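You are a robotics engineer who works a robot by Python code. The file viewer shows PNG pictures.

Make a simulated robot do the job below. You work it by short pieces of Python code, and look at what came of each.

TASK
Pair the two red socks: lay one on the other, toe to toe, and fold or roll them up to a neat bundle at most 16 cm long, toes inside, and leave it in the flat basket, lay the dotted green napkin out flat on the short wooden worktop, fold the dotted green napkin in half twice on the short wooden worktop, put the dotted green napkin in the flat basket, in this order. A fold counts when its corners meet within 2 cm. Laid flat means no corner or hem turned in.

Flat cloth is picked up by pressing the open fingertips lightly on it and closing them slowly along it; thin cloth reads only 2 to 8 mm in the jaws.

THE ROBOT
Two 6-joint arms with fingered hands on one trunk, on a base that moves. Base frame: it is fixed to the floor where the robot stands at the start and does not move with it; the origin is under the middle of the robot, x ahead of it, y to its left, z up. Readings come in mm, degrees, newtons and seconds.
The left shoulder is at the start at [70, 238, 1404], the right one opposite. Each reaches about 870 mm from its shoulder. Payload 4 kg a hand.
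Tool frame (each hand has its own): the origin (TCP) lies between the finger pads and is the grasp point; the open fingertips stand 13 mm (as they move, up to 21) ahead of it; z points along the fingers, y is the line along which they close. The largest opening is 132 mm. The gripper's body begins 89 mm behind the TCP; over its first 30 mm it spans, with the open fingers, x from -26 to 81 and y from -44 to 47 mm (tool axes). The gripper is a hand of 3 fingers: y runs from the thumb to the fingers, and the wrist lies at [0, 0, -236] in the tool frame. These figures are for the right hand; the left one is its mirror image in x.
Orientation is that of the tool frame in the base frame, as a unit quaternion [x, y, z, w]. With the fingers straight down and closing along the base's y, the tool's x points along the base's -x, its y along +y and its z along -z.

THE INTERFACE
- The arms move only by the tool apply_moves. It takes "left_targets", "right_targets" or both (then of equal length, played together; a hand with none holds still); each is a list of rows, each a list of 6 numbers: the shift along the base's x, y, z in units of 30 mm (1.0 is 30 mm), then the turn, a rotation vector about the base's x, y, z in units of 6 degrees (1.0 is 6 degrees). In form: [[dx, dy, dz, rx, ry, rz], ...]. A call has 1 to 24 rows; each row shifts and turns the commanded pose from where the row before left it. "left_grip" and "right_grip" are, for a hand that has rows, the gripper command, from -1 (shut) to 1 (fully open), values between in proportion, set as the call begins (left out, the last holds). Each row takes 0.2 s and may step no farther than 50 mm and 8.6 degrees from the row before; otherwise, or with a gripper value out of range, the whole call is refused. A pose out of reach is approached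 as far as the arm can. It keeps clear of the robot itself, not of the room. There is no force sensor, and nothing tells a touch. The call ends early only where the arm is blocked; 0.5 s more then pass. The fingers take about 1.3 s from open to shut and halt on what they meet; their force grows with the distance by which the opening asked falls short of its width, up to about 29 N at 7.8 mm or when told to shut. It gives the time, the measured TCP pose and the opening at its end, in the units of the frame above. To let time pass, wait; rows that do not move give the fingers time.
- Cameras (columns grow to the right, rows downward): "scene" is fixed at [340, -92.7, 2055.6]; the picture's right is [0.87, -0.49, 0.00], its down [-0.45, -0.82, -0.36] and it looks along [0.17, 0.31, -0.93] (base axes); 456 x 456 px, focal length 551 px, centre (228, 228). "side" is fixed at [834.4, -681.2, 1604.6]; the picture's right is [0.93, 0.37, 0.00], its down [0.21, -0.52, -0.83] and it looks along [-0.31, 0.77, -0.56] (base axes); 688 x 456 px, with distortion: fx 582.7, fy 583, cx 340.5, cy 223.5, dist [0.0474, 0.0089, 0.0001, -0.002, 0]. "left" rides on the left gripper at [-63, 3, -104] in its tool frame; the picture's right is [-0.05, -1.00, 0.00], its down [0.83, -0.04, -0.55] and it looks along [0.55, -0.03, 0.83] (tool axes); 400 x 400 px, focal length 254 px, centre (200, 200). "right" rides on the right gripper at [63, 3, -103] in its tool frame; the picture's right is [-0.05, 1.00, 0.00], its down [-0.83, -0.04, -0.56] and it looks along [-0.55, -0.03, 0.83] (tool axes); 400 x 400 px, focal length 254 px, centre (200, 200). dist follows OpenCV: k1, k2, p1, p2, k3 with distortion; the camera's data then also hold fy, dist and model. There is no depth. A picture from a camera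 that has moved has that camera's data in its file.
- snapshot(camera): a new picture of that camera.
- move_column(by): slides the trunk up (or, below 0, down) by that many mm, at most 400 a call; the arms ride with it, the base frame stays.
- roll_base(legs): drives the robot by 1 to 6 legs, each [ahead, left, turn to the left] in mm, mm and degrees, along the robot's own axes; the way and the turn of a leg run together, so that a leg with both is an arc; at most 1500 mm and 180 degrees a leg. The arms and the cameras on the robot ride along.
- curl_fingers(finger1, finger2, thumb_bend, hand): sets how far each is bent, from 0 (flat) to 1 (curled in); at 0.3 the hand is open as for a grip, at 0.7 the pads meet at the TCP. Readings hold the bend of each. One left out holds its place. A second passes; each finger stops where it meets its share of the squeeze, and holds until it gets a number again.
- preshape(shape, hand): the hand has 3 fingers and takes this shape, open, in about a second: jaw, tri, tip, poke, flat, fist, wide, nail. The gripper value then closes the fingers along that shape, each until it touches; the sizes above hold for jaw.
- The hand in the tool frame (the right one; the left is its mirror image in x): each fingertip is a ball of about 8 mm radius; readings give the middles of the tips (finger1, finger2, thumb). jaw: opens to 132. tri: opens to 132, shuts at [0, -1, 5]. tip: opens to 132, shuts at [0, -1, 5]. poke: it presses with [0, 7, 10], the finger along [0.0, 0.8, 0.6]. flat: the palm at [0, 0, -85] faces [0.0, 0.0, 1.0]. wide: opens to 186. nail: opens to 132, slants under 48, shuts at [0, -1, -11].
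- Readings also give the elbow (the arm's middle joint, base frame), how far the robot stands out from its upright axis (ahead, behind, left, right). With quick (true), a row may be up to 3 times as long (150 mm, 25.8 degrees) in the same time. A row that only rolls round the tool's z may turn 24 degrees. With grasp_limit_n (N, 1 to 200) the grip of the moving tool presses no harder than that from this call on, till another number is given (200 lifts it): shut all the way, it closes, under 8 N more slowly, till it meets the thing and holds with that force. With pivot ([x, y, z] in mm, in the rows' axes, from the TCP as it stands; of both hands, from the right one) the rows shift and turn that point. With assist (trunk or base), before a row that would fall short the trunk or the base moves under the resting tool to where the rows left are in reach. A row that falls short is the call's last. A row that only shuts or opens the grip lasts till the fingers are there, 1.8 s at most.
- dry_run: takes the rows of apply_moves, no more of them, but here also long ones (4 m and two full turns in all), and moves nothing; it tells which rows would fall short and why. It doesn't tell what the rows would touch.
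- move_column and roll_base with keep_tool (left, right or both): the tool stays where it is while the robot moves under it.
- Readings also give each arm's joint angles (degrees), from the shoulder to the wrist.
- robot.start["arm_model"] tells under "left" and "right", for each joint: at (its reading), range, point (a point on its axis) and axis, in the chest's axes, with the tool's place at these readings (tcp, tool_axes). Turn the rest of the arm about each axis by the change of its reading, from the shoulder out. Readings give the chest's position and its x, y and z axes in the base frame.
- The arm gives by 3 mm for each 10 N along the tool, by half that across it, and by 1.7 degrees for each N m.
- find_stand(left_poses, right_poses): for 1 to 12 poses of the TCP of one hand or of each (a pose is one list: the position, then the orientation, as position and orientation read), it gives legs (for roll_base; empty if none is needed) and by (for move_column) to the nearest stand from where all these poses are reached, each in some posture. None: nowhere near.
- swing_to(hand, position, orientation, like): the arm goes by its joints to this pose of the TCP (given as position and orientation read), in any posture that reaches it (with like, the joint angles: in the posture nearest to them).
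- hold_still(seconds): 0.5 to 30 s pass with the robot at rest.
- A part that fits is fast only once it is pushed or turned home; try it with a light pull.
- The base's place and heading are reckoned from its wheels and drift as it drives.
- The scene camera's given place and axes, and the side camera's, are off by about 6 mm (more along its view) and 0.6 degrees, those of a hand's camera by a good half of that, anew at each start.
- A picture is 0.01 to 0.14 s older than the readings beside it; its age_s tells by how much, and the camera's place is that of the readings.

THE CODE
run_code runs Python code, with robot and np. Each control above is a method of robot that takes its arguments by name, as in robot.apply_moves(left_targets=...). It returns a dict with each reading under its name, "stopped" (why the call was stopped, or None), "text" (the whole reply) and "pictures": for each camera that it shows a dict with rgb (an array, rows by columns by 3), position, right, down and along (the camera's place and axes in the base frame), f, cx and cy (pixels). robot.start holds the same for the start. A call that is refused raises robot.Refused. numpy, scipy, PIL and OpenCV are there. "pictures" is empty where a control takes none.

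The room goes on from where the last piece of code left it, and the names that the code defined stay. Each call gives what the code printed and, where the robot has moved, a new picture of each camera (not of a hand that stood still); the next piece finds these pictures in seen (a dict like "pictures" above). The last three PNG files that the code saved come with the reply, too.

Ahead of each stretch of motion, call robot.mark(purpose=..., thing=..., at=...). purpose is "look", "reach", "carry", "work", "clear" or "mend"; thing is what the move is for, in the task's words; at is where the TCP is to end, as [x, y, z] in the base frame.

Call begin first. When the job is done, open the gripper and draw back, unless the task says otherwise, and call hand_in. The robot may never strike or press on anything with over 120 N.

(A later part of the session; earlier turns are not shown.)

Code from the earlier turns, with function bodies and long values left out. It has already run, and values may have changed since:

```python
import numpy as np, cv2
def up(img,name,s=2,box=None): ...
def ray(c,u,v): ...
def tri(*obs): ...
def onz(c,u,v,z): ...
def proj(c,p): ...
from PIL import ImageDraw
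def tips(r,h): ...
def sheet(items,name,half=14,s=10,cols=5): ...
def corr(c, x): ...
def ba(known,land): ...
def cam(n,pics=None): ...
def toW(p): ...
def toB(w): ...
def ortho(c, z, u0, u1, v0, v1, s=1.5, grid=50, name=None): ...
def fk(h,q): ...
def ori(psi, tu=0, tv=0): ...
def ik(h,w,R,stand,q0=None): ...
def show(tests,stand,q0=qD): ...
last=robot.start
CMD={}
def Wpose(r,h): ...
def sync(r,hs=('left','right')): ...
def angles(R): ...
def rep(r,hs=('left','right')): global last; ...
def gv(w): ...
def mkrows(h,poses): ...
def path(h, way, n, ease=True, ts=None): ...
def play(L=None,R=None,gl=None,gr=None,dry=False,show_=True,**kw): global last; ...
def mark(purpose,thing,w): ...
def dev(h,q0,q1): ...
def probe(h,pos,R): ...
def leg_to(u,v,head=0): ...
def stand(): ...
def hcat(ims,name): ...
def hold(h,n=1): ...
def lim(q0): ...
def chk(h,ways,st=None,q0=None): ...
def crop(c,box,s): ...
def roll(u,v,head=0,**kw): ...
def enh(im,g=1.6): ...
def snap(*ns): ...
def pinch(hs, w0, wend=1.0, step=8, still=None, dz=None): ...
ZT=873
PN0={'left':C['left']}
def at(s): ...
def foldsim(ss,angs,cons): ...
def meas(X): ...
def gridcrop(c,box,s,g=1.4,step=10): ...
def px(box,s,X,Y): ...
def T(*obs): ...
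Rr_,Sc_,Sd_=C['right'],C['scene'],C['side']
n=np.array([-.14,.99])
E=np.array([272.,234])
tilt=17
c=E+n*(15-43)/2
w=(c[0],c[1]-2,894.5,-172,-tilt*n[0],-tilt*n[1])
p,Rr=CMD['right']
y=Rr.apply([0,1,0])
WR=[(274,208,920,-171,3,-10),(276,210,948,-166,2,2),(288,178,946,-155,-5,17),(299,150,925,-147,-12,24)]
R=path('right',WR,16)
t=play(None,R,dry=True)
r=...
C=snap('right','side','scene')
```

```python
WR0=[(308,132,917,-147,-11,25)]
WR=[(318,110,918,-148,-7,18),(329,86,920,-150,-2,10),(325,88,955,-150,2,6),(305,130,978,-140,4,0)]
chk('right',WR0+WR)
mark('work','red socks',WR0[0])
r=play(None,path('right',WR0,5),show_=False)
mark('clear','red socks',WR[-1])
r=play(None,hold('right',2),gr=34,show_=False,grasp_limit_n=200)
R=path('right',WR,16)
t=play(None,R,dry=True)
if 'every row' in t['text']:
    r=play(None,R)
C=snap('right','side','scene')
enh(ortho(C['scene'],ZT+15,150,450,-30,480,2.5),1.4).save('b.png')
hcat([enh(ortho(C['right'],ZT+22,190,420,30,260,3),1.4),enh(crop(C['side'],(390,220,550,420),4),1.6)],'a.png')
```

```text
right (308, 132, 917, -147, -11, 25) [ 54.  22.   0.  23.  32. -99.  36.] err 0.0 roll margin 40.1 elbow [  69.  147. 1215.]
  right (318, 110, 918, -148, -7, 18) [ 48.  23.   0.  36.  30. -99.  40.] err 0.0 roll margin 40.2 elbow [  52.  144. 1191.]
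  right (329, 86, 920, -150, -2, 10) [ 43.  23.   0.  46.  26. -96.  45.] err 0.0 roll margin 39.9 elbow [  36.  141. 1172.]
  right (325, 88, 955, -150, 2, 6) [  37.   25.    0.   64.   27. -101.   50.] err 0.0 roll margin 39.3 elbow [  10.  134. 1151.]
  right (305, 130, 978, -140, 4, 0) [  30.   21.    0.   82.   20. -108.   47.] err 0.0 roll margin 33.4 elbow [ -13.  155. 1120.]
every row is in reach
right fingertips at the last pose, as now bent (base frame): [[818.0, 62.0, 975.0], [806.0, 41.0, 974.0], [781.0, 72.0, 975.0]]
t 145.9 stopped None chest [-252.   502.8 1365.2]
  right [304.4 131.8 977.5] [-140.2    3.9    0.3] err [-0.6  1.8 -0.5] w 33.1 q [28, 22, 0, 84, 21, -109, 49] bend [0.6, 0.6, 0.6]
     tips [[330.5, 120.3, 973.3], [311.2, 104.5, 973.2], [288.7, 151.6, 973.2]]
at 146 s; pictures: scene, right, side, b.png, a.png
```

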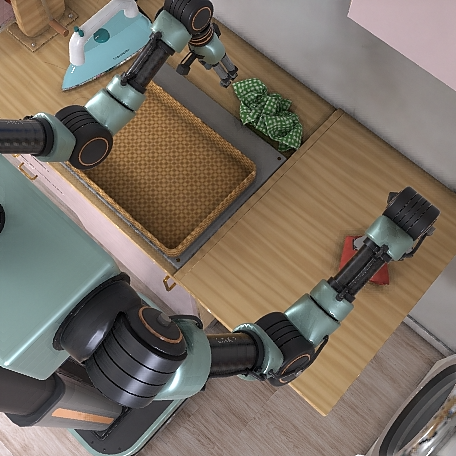

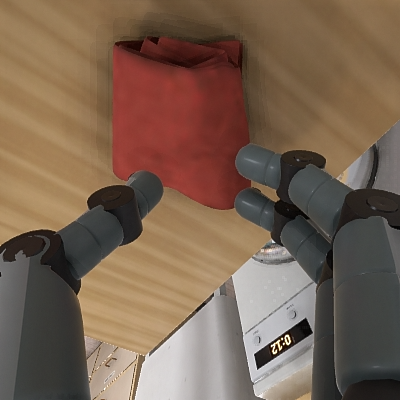

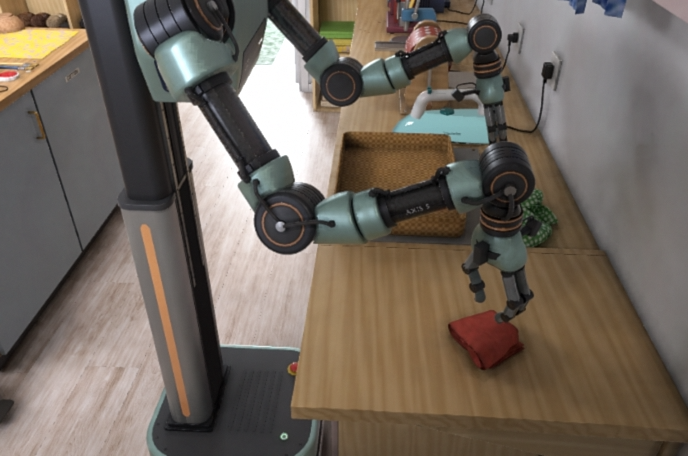

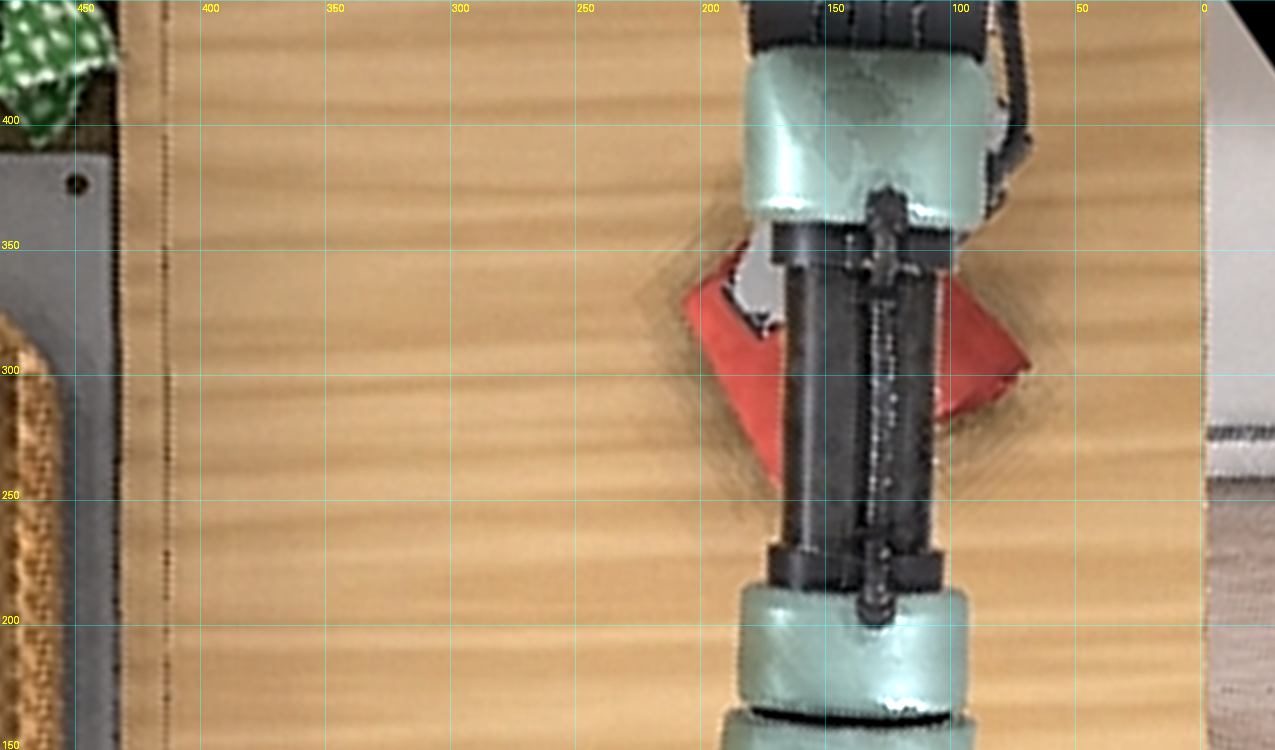

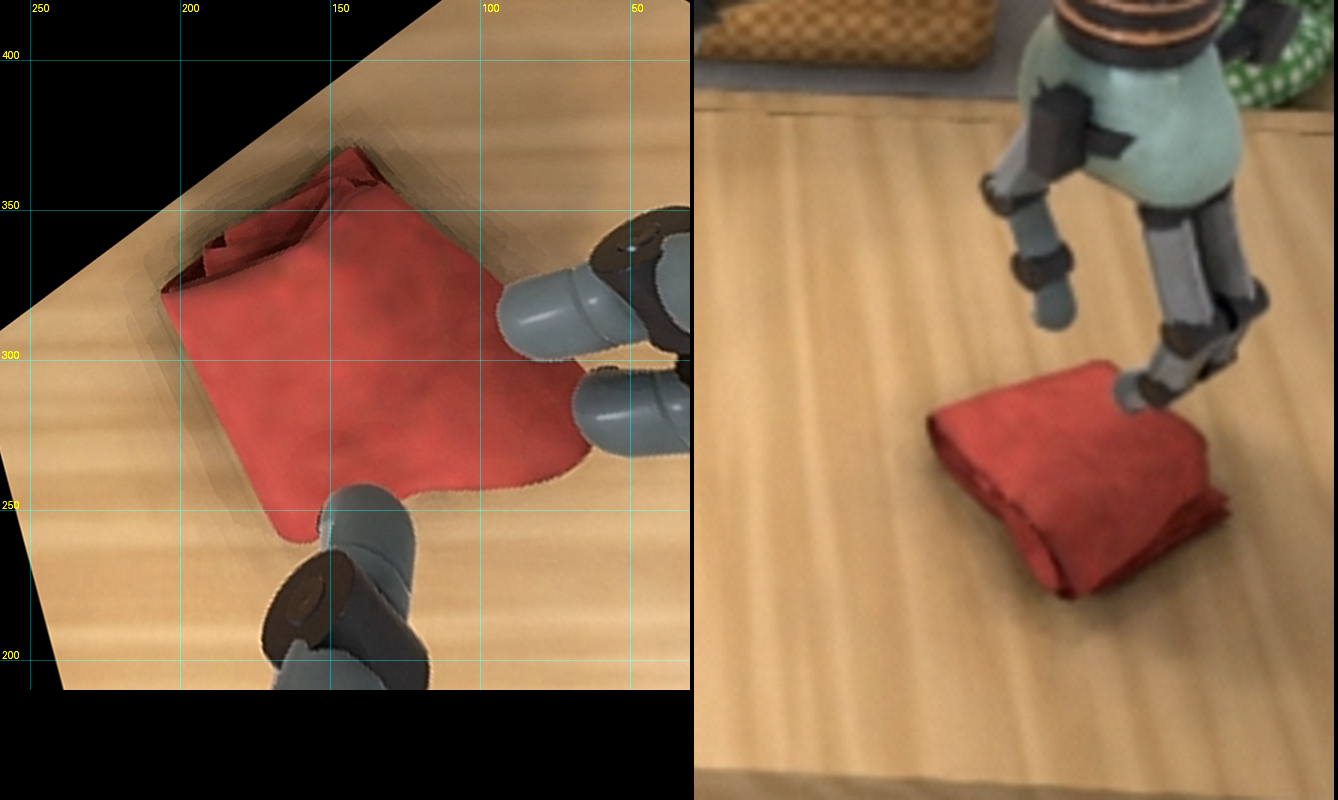

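```python
n=np.array([-.44,.9]);E=np.array([287.,186]);tilt=20
c=E+n*(15-46)/2;w=(c[0]+1,c[1]-1.5,895.5,-154,-tilt*n[0],-tilt*n[1]);print(w)
chk('right',[w])
mark('reach','red socks',w)
R=path('right',[(c[0],c[1]-1,945,-151,7,-12),w],9)
t=play(None,R,dry=True)
if 'every row' in t['text']:
    r=play(None,R,gr=48)
hcat([gridcrop(PN0['left'],(0,50,240,210),5,1.7,20)],'a.png')
```

```text
(np.float64(294.82), np.float64(170.55), 895.5, -154, np.float64(8.8), np.float64(-18.0))
  right (np.float64(294.82), np.float64(170.55), 895.5, -154, np.float64(8.8), np.float64(-18.0)) [ 19.   4.   0.  84. -14. -94.  61.] err 0.0 roll margin 12.8 elbow [ -54.  247. 1073.]
every row is in reach
right fingertips at the last pose, as now bent (base frame): [[801.0, 87.0, 899.0], [783.0, 71.0, 899.0], [759.0, 114.0, 883.0]]
t 148.2 stopped None chest [-252.6  505.  1364.7]
  right [292.3 174.4 898.8] [-154.1    8.8  -18.1] err [-2.5  3.8  3.3] w 47.6 q [18, 4, 0, 87, -14, -95, 61] bend [0.55, 0.55, 0.56]
     tips [[317.4, 150.5, 905.0], [295.7, 140.8, 905.3], [279.6, 200.6, 884.3]]
at 148 s; pictures: scene, right, side, a.png
```

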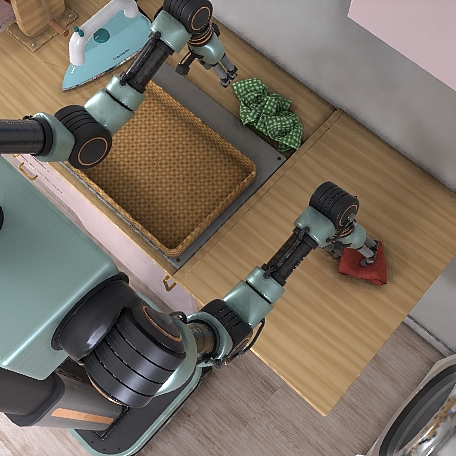

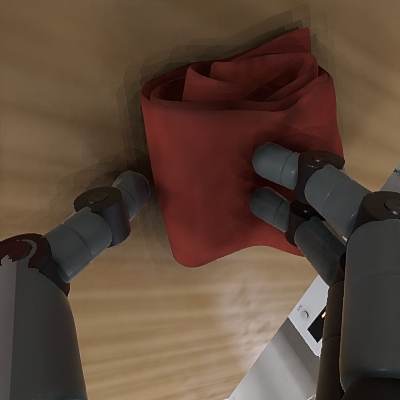

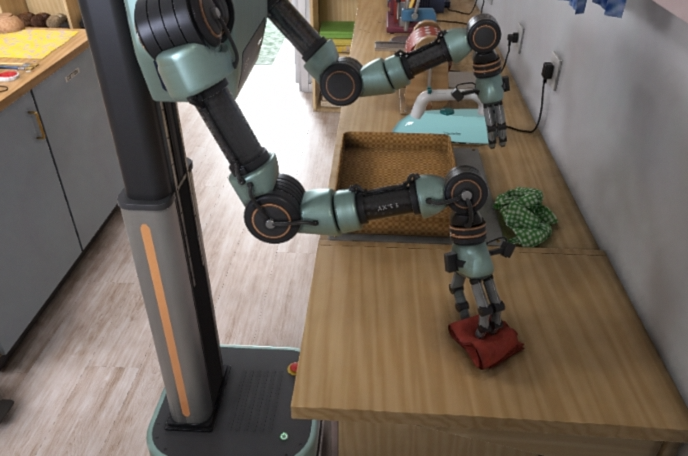

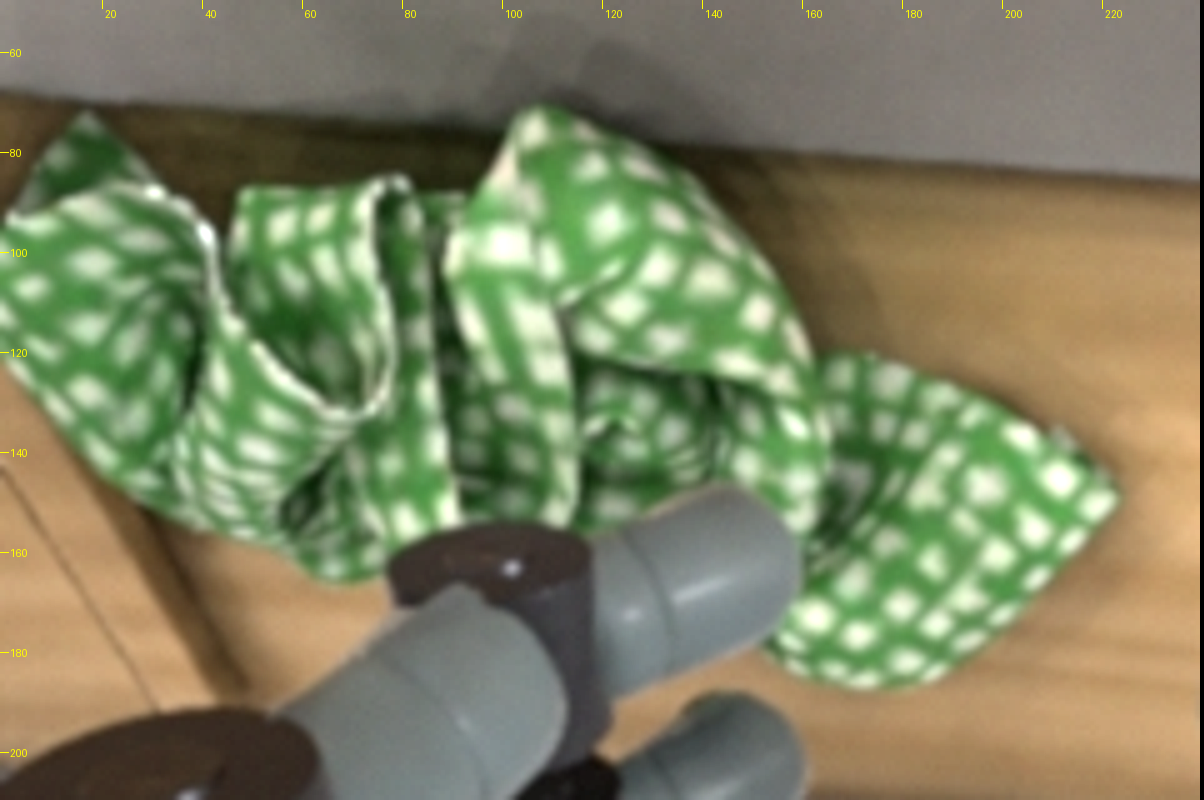

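```python
p=CMD['right'][0].copy()
for wd,tl,sh,dz in [(38,23,5,0),(28,26,10,0.5)]:
    q=(p[0]-n[0]*sh,p[1]-n[1]*sh,p[2]+dz,-154,-tl*n[0],-tl*n[1])
    r=play(None,path('right',[q],1),gr=wd,show_=False);print(r['right_grip_width'],toW(tips(r,'right'))[:,2])
r=play(None,path('right',[(q[0]-2*n[0],q[1]-2*n[1],q[2],*q[3:])],2),gr=0,grasp_limit_n=16)
C=snap('right');a=enh(crop(C['right'],(0,0,400,400),2),1.3)
WR=[(292,180,935,-150,14,-22),(268,225,985,-120,22,-10),(235,300,1005,-90,26,4)]
WL=[(260,700,1100,-140,30,0)]
chk('right',WR);chk('left',WL)
R=path('right',WR,18);L=path('left',WL,18)
t=play(L,R,dry=True)
if 'every row' in t['text'] and r['right_grip_width']>12:
    mark('carry','red socks',(170,555,905));r=play(L,R)
C=snap('right','side','scene')
hcat([a,enh(crop(C['right'],(0,0,400,400),2),1.3)],'a.png')
```

```text
33.7 [900.5 900.1 887.8]
24.6 [902.2 902.6 887.7]
t 150.8 stopped None chest [-253.1  503.2 1365.1]
  right [298.5 160.4 897.3] [-154.3   11.6  -23.5] err [-1.6  0.6  1.3] w 17.3 q [17, 2, 0, 87, -21, -91, 62] bend [0.67, 0.66, 0.66]
     tips [[315.1, 152.9, 899.3], [294.7, 141.7, 900.8], [294.3, 168.7, 891.1]]
  right (292, 180, 935, -150, 14, -22) [ 16.   0.   0.  94. -22. -95.  55.] err 0.0 roll margin 9.1 elbow [ -70.  268. 1066.]
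  right (268, 225, 985, -120, 22, -10) [  10.    1.    0.  113.   -9. -100.   27.] err 0.0 roll margin 9.8 elbow [-102.  264. 1055.]
  right (235, 300, 1005, -90, 26, 4) [   4.   -5.    0.  124.   -1. -102.   -1.] err 0.0 roll margin 3.6 elbow [-137.  298. 1049.]
  left (260, 700, 1100, -140, 30, 0) [  16.  -16.    0.  127.  -17. -111.  -60.] err 0.0 roll margin -7.3 elbow [ -75.  654. 1078.]
left hand would fall short: row 9, 10, 11, 12, 13, 14, 15, 16, 17, 18 (row 9: the arm would meet the robot's body; short by 6.0 mm and 2.0 degrees; no clear posture reaches the last pose from here; it does with the base -100.0 mm ahead and 0.0 to the left; it does with the tool turned by [-7.0, -12.0, -6.0] degrees about the base axes; with assist the robot looks for a place from which the rows are in reach)
left fingertips at the last pose, as now bent (base frame): [[601.0, 566.0, 1099.0], [612.0, 586.0, 1108.0], [563.0, 608.0, 1086.0]]
right fingertips at the last pose, as now bent (base frame): [[688.0, 218.0, 1008.0], [697.0, 196.0, 1007.0], [669.0, 200.0, 999.0]]
at 151 s; pictures: scene, right, side, a.png
```

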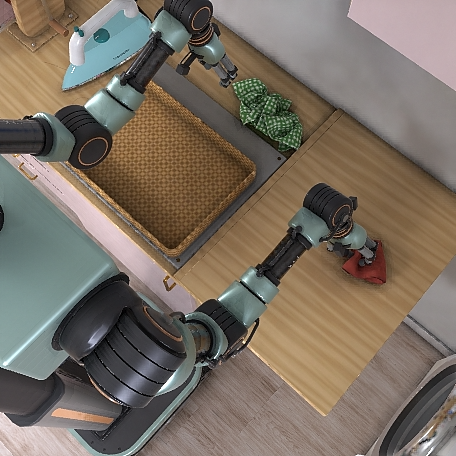

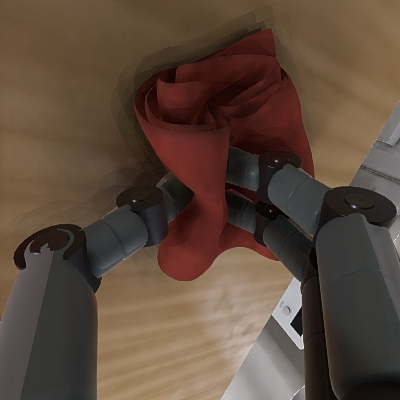

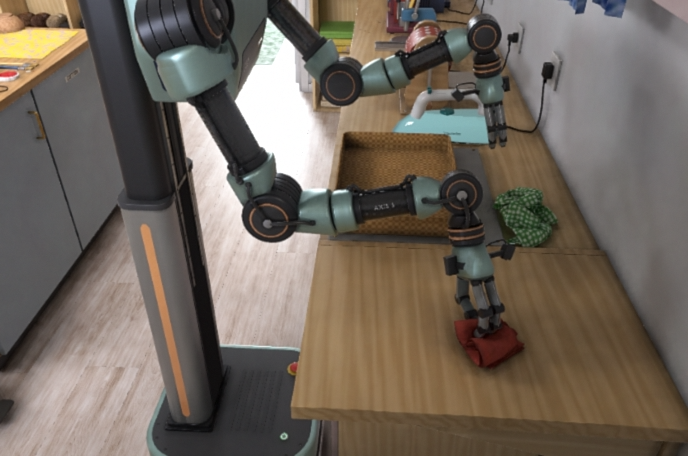

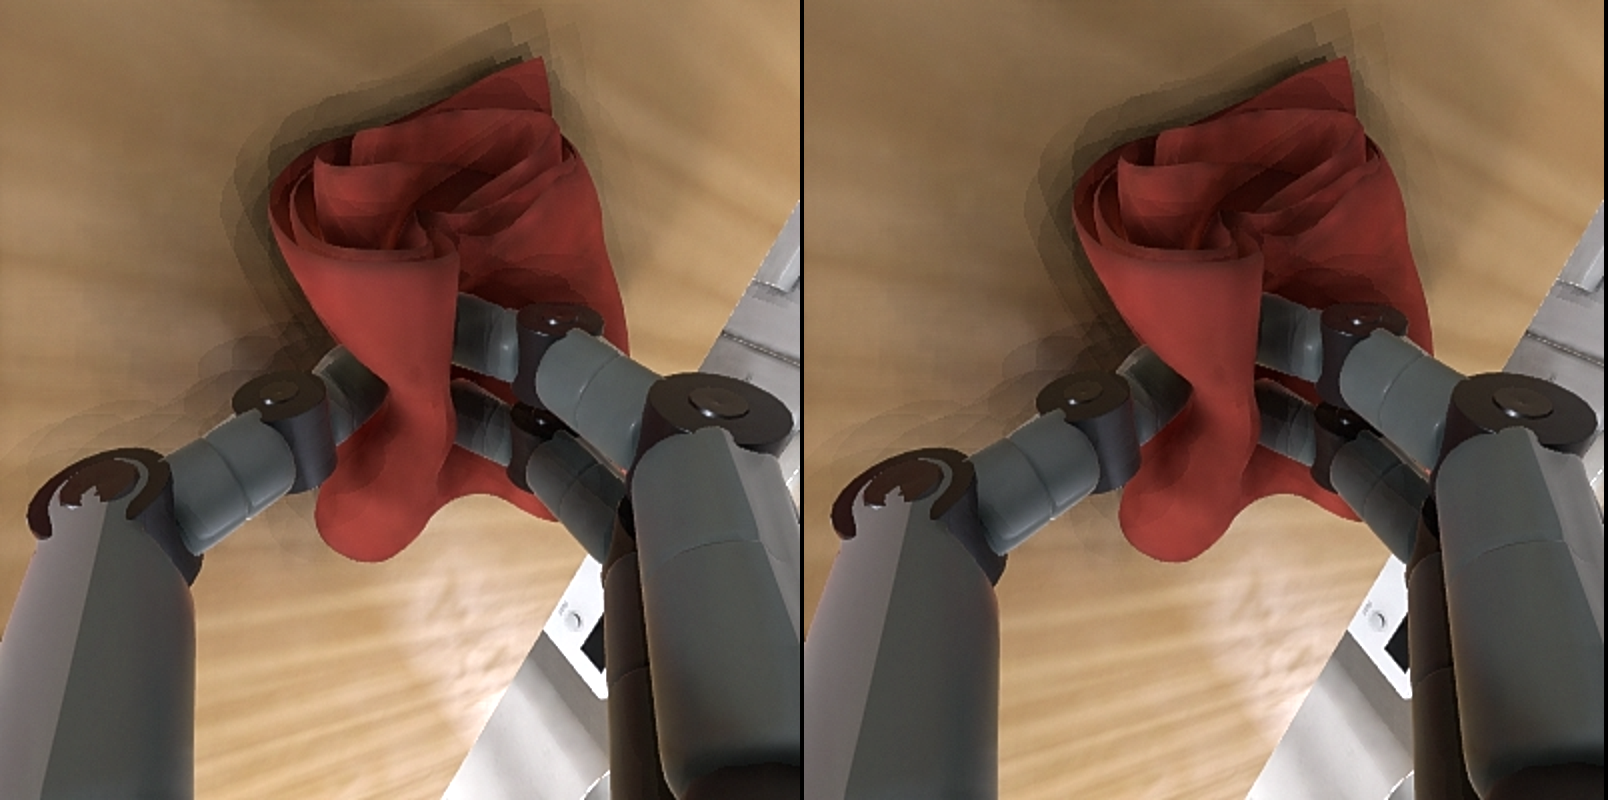

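```python
WL=[(300,725,1095,-125,32,-5)]
chk('left',WL)
R=path('right',WR,18);L=path('left',WL,18)
t=play(L,R,dry=True)
if 'every row' in t['text']:
    mark('carry','red socks',(170,555,905));r=play(L,R)
C=snap('right','side','scene')
hcat([enh(crop(C['right'],(0,0,400,400),2),1.3),enh(crop(C['side'],(370,130,530,330),4),1.6)],'a.png')
```

```text
left (300, 725, 1095, -125, 32, -5) [  19.    0.    0.  120.    5. -107.  -32.] err 0.0 roll margin 9.3 elbow [ -52.  745. 1074.]
every row is in reach
left fingertips at the last pose, as now bent (base frame): [[636.0, 606.0, 1100.0], [642.0, 629.0, 1106.0], [592.0, 636.0, 1077.0]]
right fingertips at the last pose, as now bent (base frame): [[688.0, 218.0, 1008.0], [697.0, 196.0, 1007.0], [669.0, 200.0, 999.0]]
t 155.0 stopped None chest [-253.3  503.2 1365. ]
  left [ 300.   723.  1092.5] [-125.1   32.2   -4.9] err [-0.  -2.  -2.5] w 39.9 q [19, -1, 0, 120, 4, -107, -33] bend [0.58, 0.58, 0.58]
     tips [[316.2, 697.4, 1098.5], [328.1, 715.8, 1104.2], [281.8, 739.1, 1075.8]]
  right [ 233.4  299.5 1004.4] [-90.4  25.7   4. ] err [-1.6 -0.5 -0.6] w 12.2 q [3, -5, 0, 125, -1, -102, 0] bend [0.68, 0.68, 0.67]
     tips [[245.8, 311.3, 1007.1], [246.7, 287.2, 1005.2], [224.8, 300.7, 997.7]]
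at 155 s; pictures: scene, right, left, side, a.png
```

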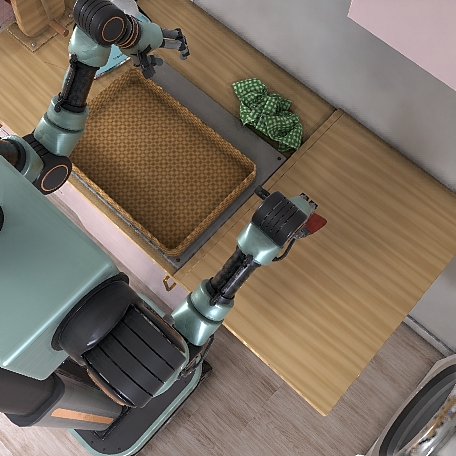

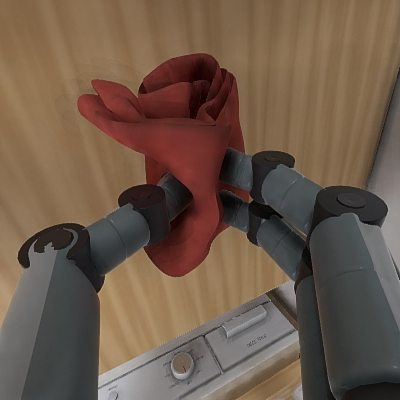

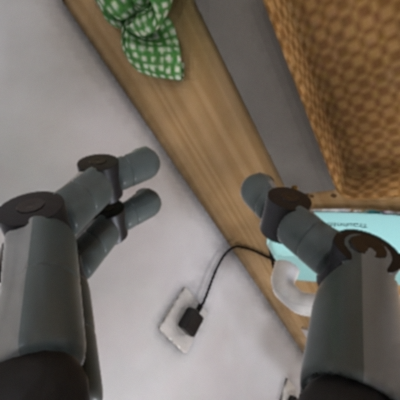

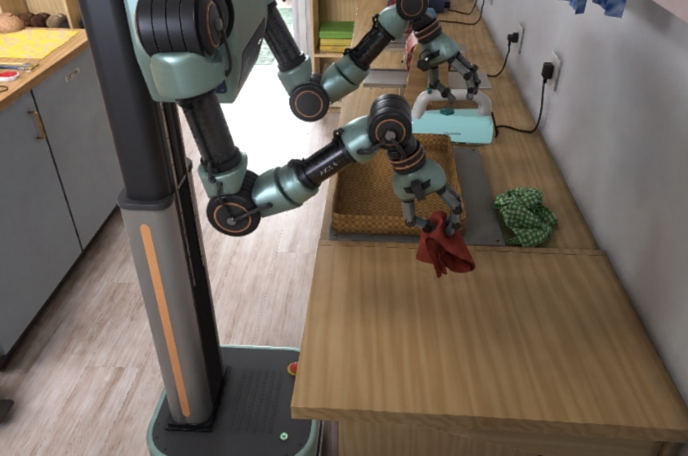

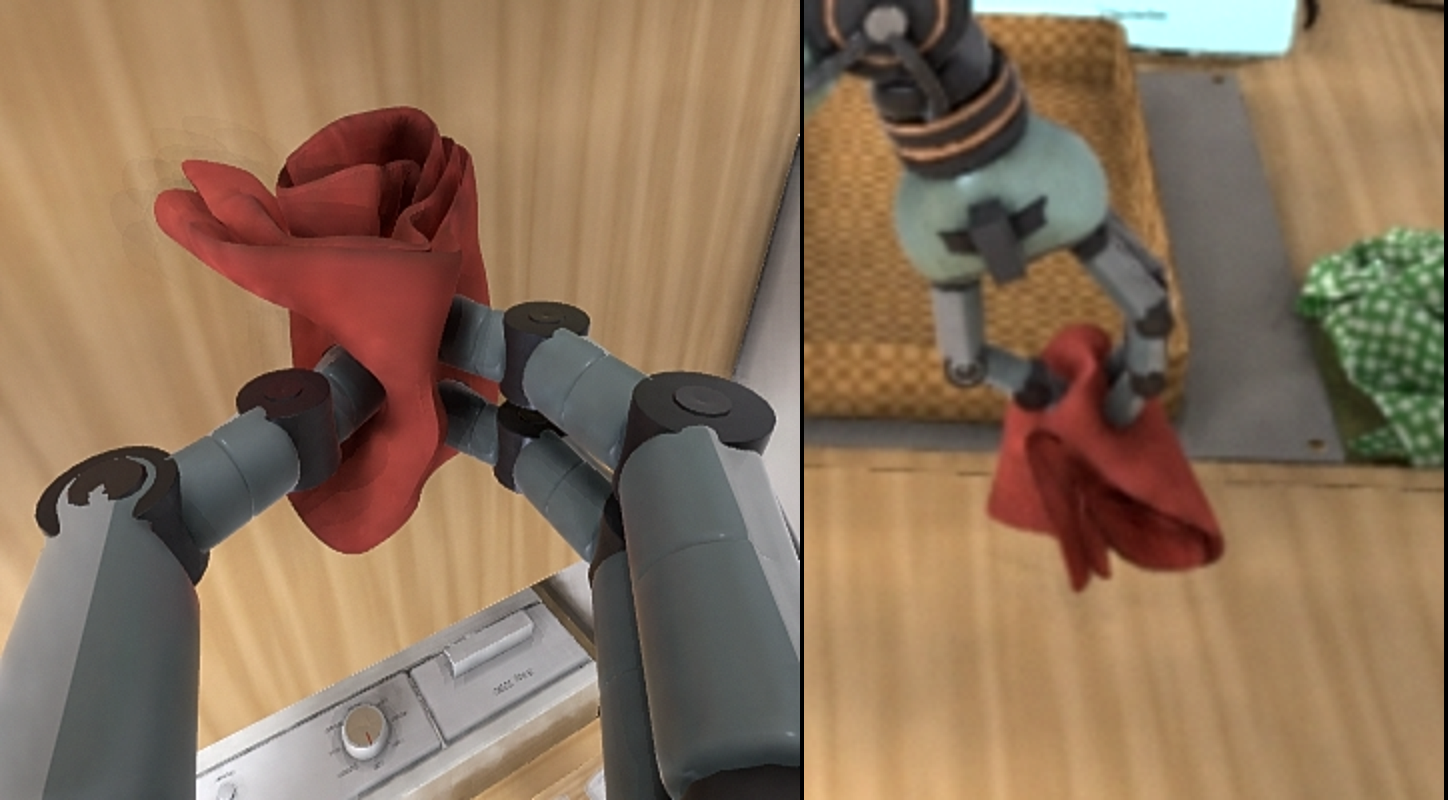

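```python
mark('carry','red socks',(140,560,905))
r=play(None,path('right',[(240,290,1035,-90,28,4)],4),show_=False)
r=roll(-255,775)
```

```text
t 159.6 stopped None chest [-254.1  766.1 1364.7]
  left [ 302.6  980.3 1093. ] [-125.7   32.    -5.3] err [0. 0. 0.] w 39.9 q [19, -1, 0, 120, 4, -107, -33] bend [0.58, 0.58, 0.58]
     tips [[318.6, 954.5, 1098.9], [330.6, 972.8, 1104.6], [284.5, 996.5, 1076.3]]
  right [ 236.4  546.5 1034.6] [-90.7  27.9   3.6] err [0. 0. 0.] w 12.1 q [6, -2, 0, 128, 2, -106, 1] bend [0.68, 0.68, 0.67]
     tips [[248.8, 558.2, 1037.8], [249.6, 534.0, 1036.0], [228.1, 547.7, 1027.5]]
stand (array([-257. ,  764.2, 1364.7]), np.float64(-0.20000000000000284))
at 160 s; pictures: scene, right, left, side
```

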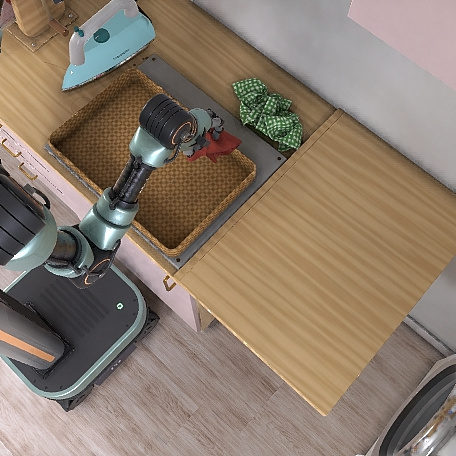

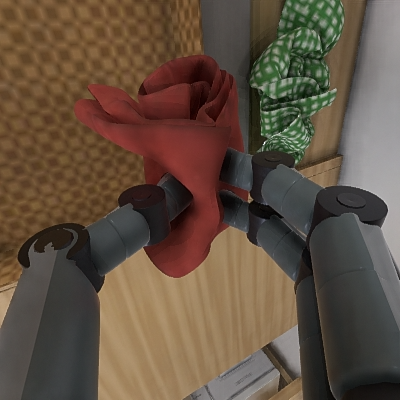

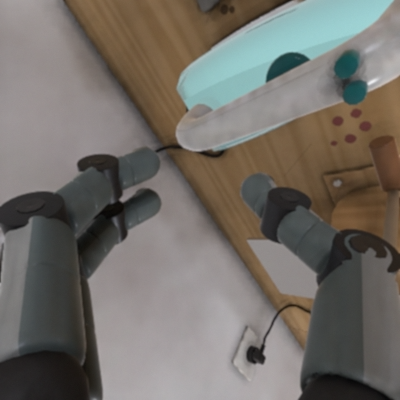

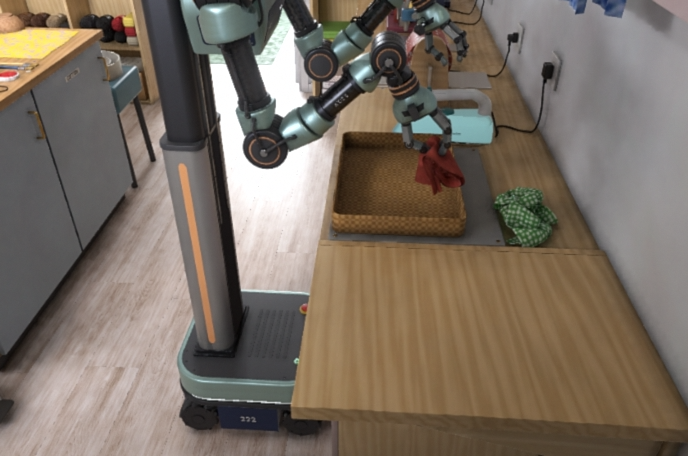

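```python
def overlay(c,pts_,box,s,g=1.3):
    im=enh(crop(c,box,s),g);d=ImageDraw.Draw(im)
    for u,v in proj(c,pts_):
        X,Y=(u-box[0]+.5)*s,(v-box[1]+.5)*s;d.ellipse((X-4,Y-4,X+4,Y+4),outline=(0,255,255))
    return im
pp=np.r_[tips(last,'right'),toB(np.array([[45,487,878],[305,487,878],[305,880,878],[45,880,878.]]))]
hcat([overlay(cam('scene'),pp,(130,80,270,260),5),overlay(cam('side'),pp,(330,80,480,260),5)],'a.png')
WR=[(228,556,975,-90,30,5),(205,558,945,-90,32,6),(165,558,922,-90,32,7),(135,558,906,-90,30,7)]
chk('right',WR);R=path('right',WR,16);t=play(None,R,dry=True)
```

```text
right (228, 556, 975, -90, 30, 5) [ -3.  -3.   0. 124.   2. -91.  -1.] err 0.0 roll margin 5.6 elbow [-177.  545. 1044.]
  right (205, 558, 945, -90, 32, 6) [-11.  -3.   0. 125.   4. -82.  -1.] err 0.0 roll margin 6.1 elbow [-221.  542. 1045.]
  right (165, 558, 922, -90, 32, 7) [-20.  -2.   0. 127.   6. -76.  -1.] err 0.0 roll margin 7.3 elbow [-269.  536. 1053.]
  right (135, 558, 906, -90, 30, 7) [-25.  -2.   0. 129.   6. -74.  -1.] err 0.0 roll margin 7.3 elbow [-296.  536. 1061.]
every row is in reach
right fingertips at the last pose, as now bent (base frame): [[515.0, 433.0, 911.0], [523.0, 410.0, 908.0], [499.0, 415.0, 900.0]]
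at 160 s; pictures: scene, side, a.png
```

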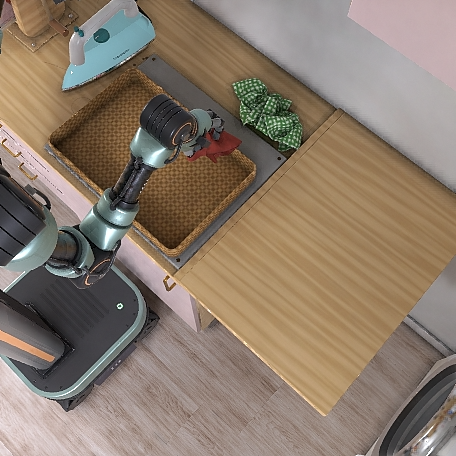

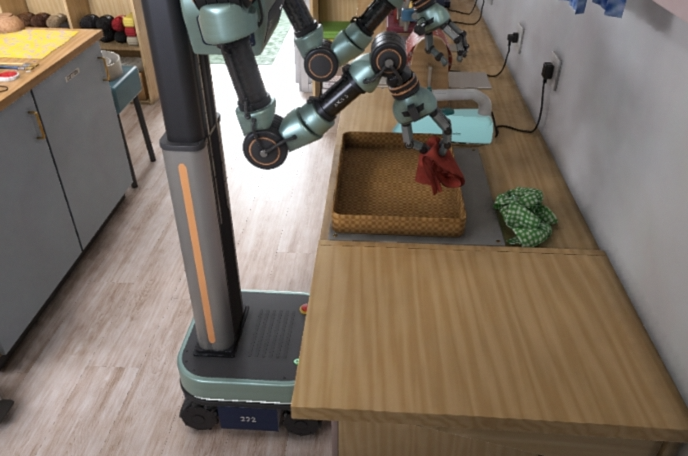

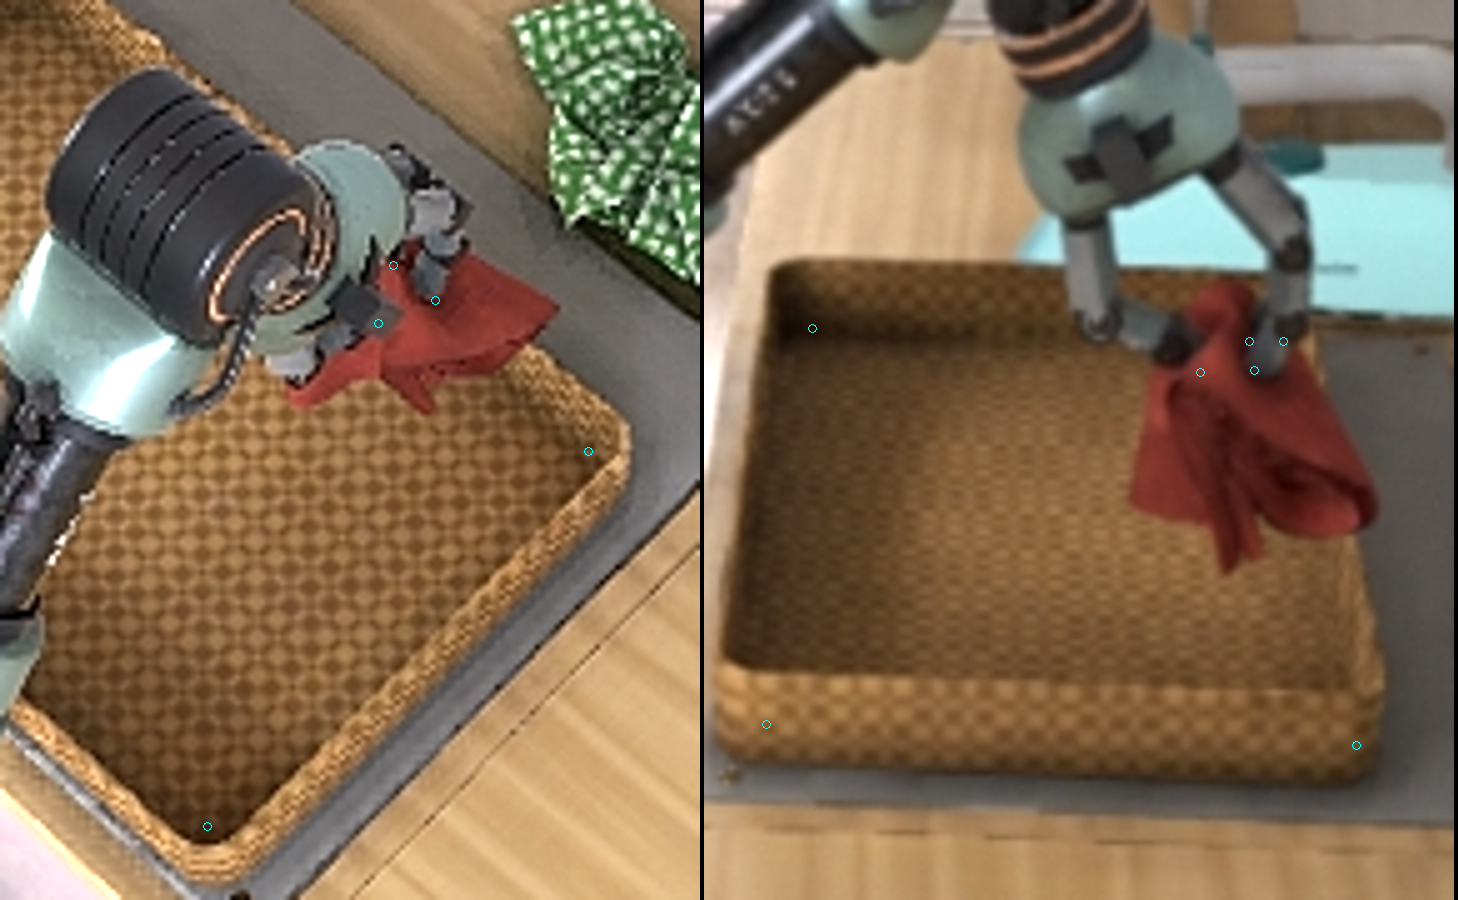

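```python
WR=[(232,554,975,-90,30,5),(212,556,945,-90,32,6),(172,556,922,-90,32,7),(146,556,908,-90,30,7)]
mark('carry','red socks',WR[-1])
r=play(None,path('right',WR,16))
C=snap('right','side','scene')
hcat([enh(crop(C['right'],(0,0,400,400),2),1.3),enh(crop(C['side'],(330,100,480,260),5),1.6)],'a.png')
```

```text
t 163.6 stopped None chest [-254.8  764.6 1365.5]
  right [145.1 556.4 908.9] [-90.   30.3   7.2] err [-0.9  0.4  0.9] w 12.0 q [-24, 0, 0, 129, 7, -75, 0] bend [0.68, 0.68, 0.67]
     tips [[157.1, 568.1, 913.2], [158.5, 544.1, 910.2], [137.0, 556.1, 901.4]]
at 164 s; pictures: scene, right, side, a.png
```

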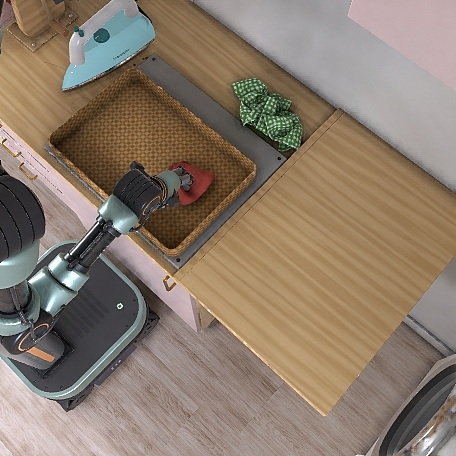

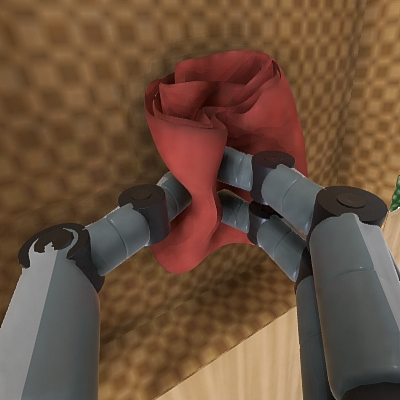

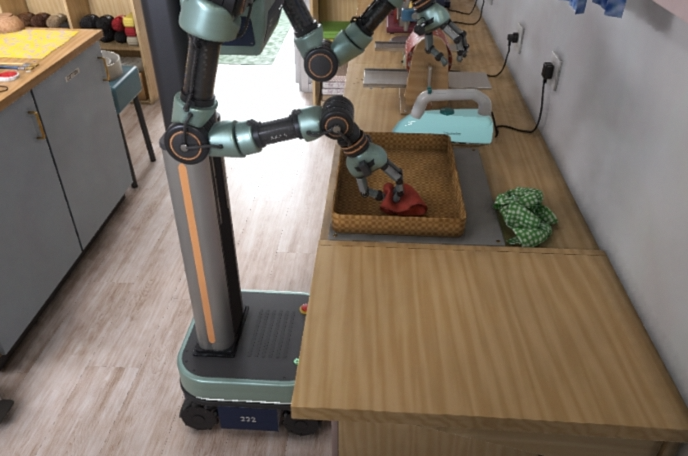

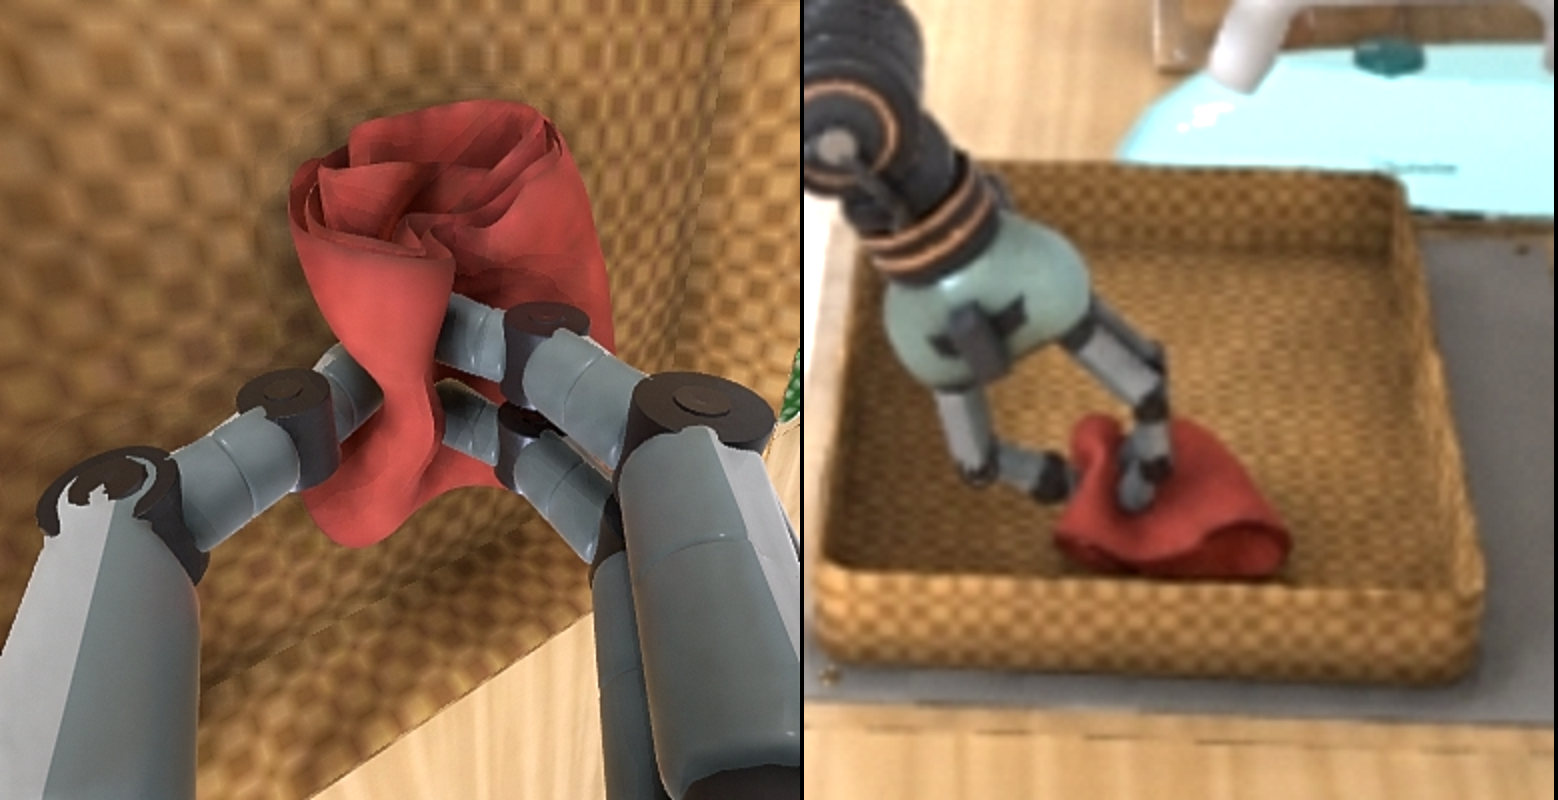

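```python
mark('clear','red socks',(130,556,960))
r=play(None,path('right',[(138,556,907,-90,30,7)],3),gr=42,show_=False,grasp_limit_n=200)
WR=[(120,556,940,-90,27,7),(190,556,1000,-68,24,6),(405,565,1010,0,12,4)]
chk('right',WR);R=path('right',WR,24);t=play(None,R,dry=True)
if 'every row' in t['text']:
    mark('reach','dotted green napkin',WR[-1]);r=play(None,R)
C=snap('right','side','scene');PN1=C
gridcrop(C['right'],(30,0,380,200),4.5,1.6,20).save('a.png')
hcat([enh(ortho(C['scene'],ZT+25,20,330,440,700,3),1.3),enh(crop(C['side'],(330,100,480,260),5),1.6)],'b.png')
```

```text
right (120, 556, 940, -90, 27, 7) [-24.  -1.   0. 135.   6. -85.   0.] err 0.0 roll margin 8.0 elbow [-291.  532. 1060.]
  right (190, 556, 1000, -68, 24, 6) [  -2.   -2.    0.  130.    4. -104.  -21.] err 0.0 roll margin 6.6 elbow [-173.  540. 1045.]
  right (405, 565, 1010, 0, 12, 4) [ 43.  -3.   0.  68.   2. -99. -88.] err 0.0 roll margin 13.7 elbow [  51.  542. 1153.]
every row is in reach
right fingertips at the last pose, as now bent (base frame): [[743.0, 531.0, 1005.0], [765.0, 537.0, 1010.0], [772.0, 478.0, 1005.0]]
t 170.4 stopped None chest [-252.1  764.9 1365.3]
  right [ 404.8  564.1 1008.9] [-0.1 11.6  3.9] err [-0.2 -0.9 -1.1] w 42.8 q [42, -3, 0, 70, 2, -100, -88] bend [0.57, 0.57, 0.57]
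     tips [[394.5, 593.1, 1003.9], [418.0, 593.1, 1008.2], [405.6, 534.5, 1002.6]]
at 170 s; pictures: scene, right, side, a.png, b.png
```

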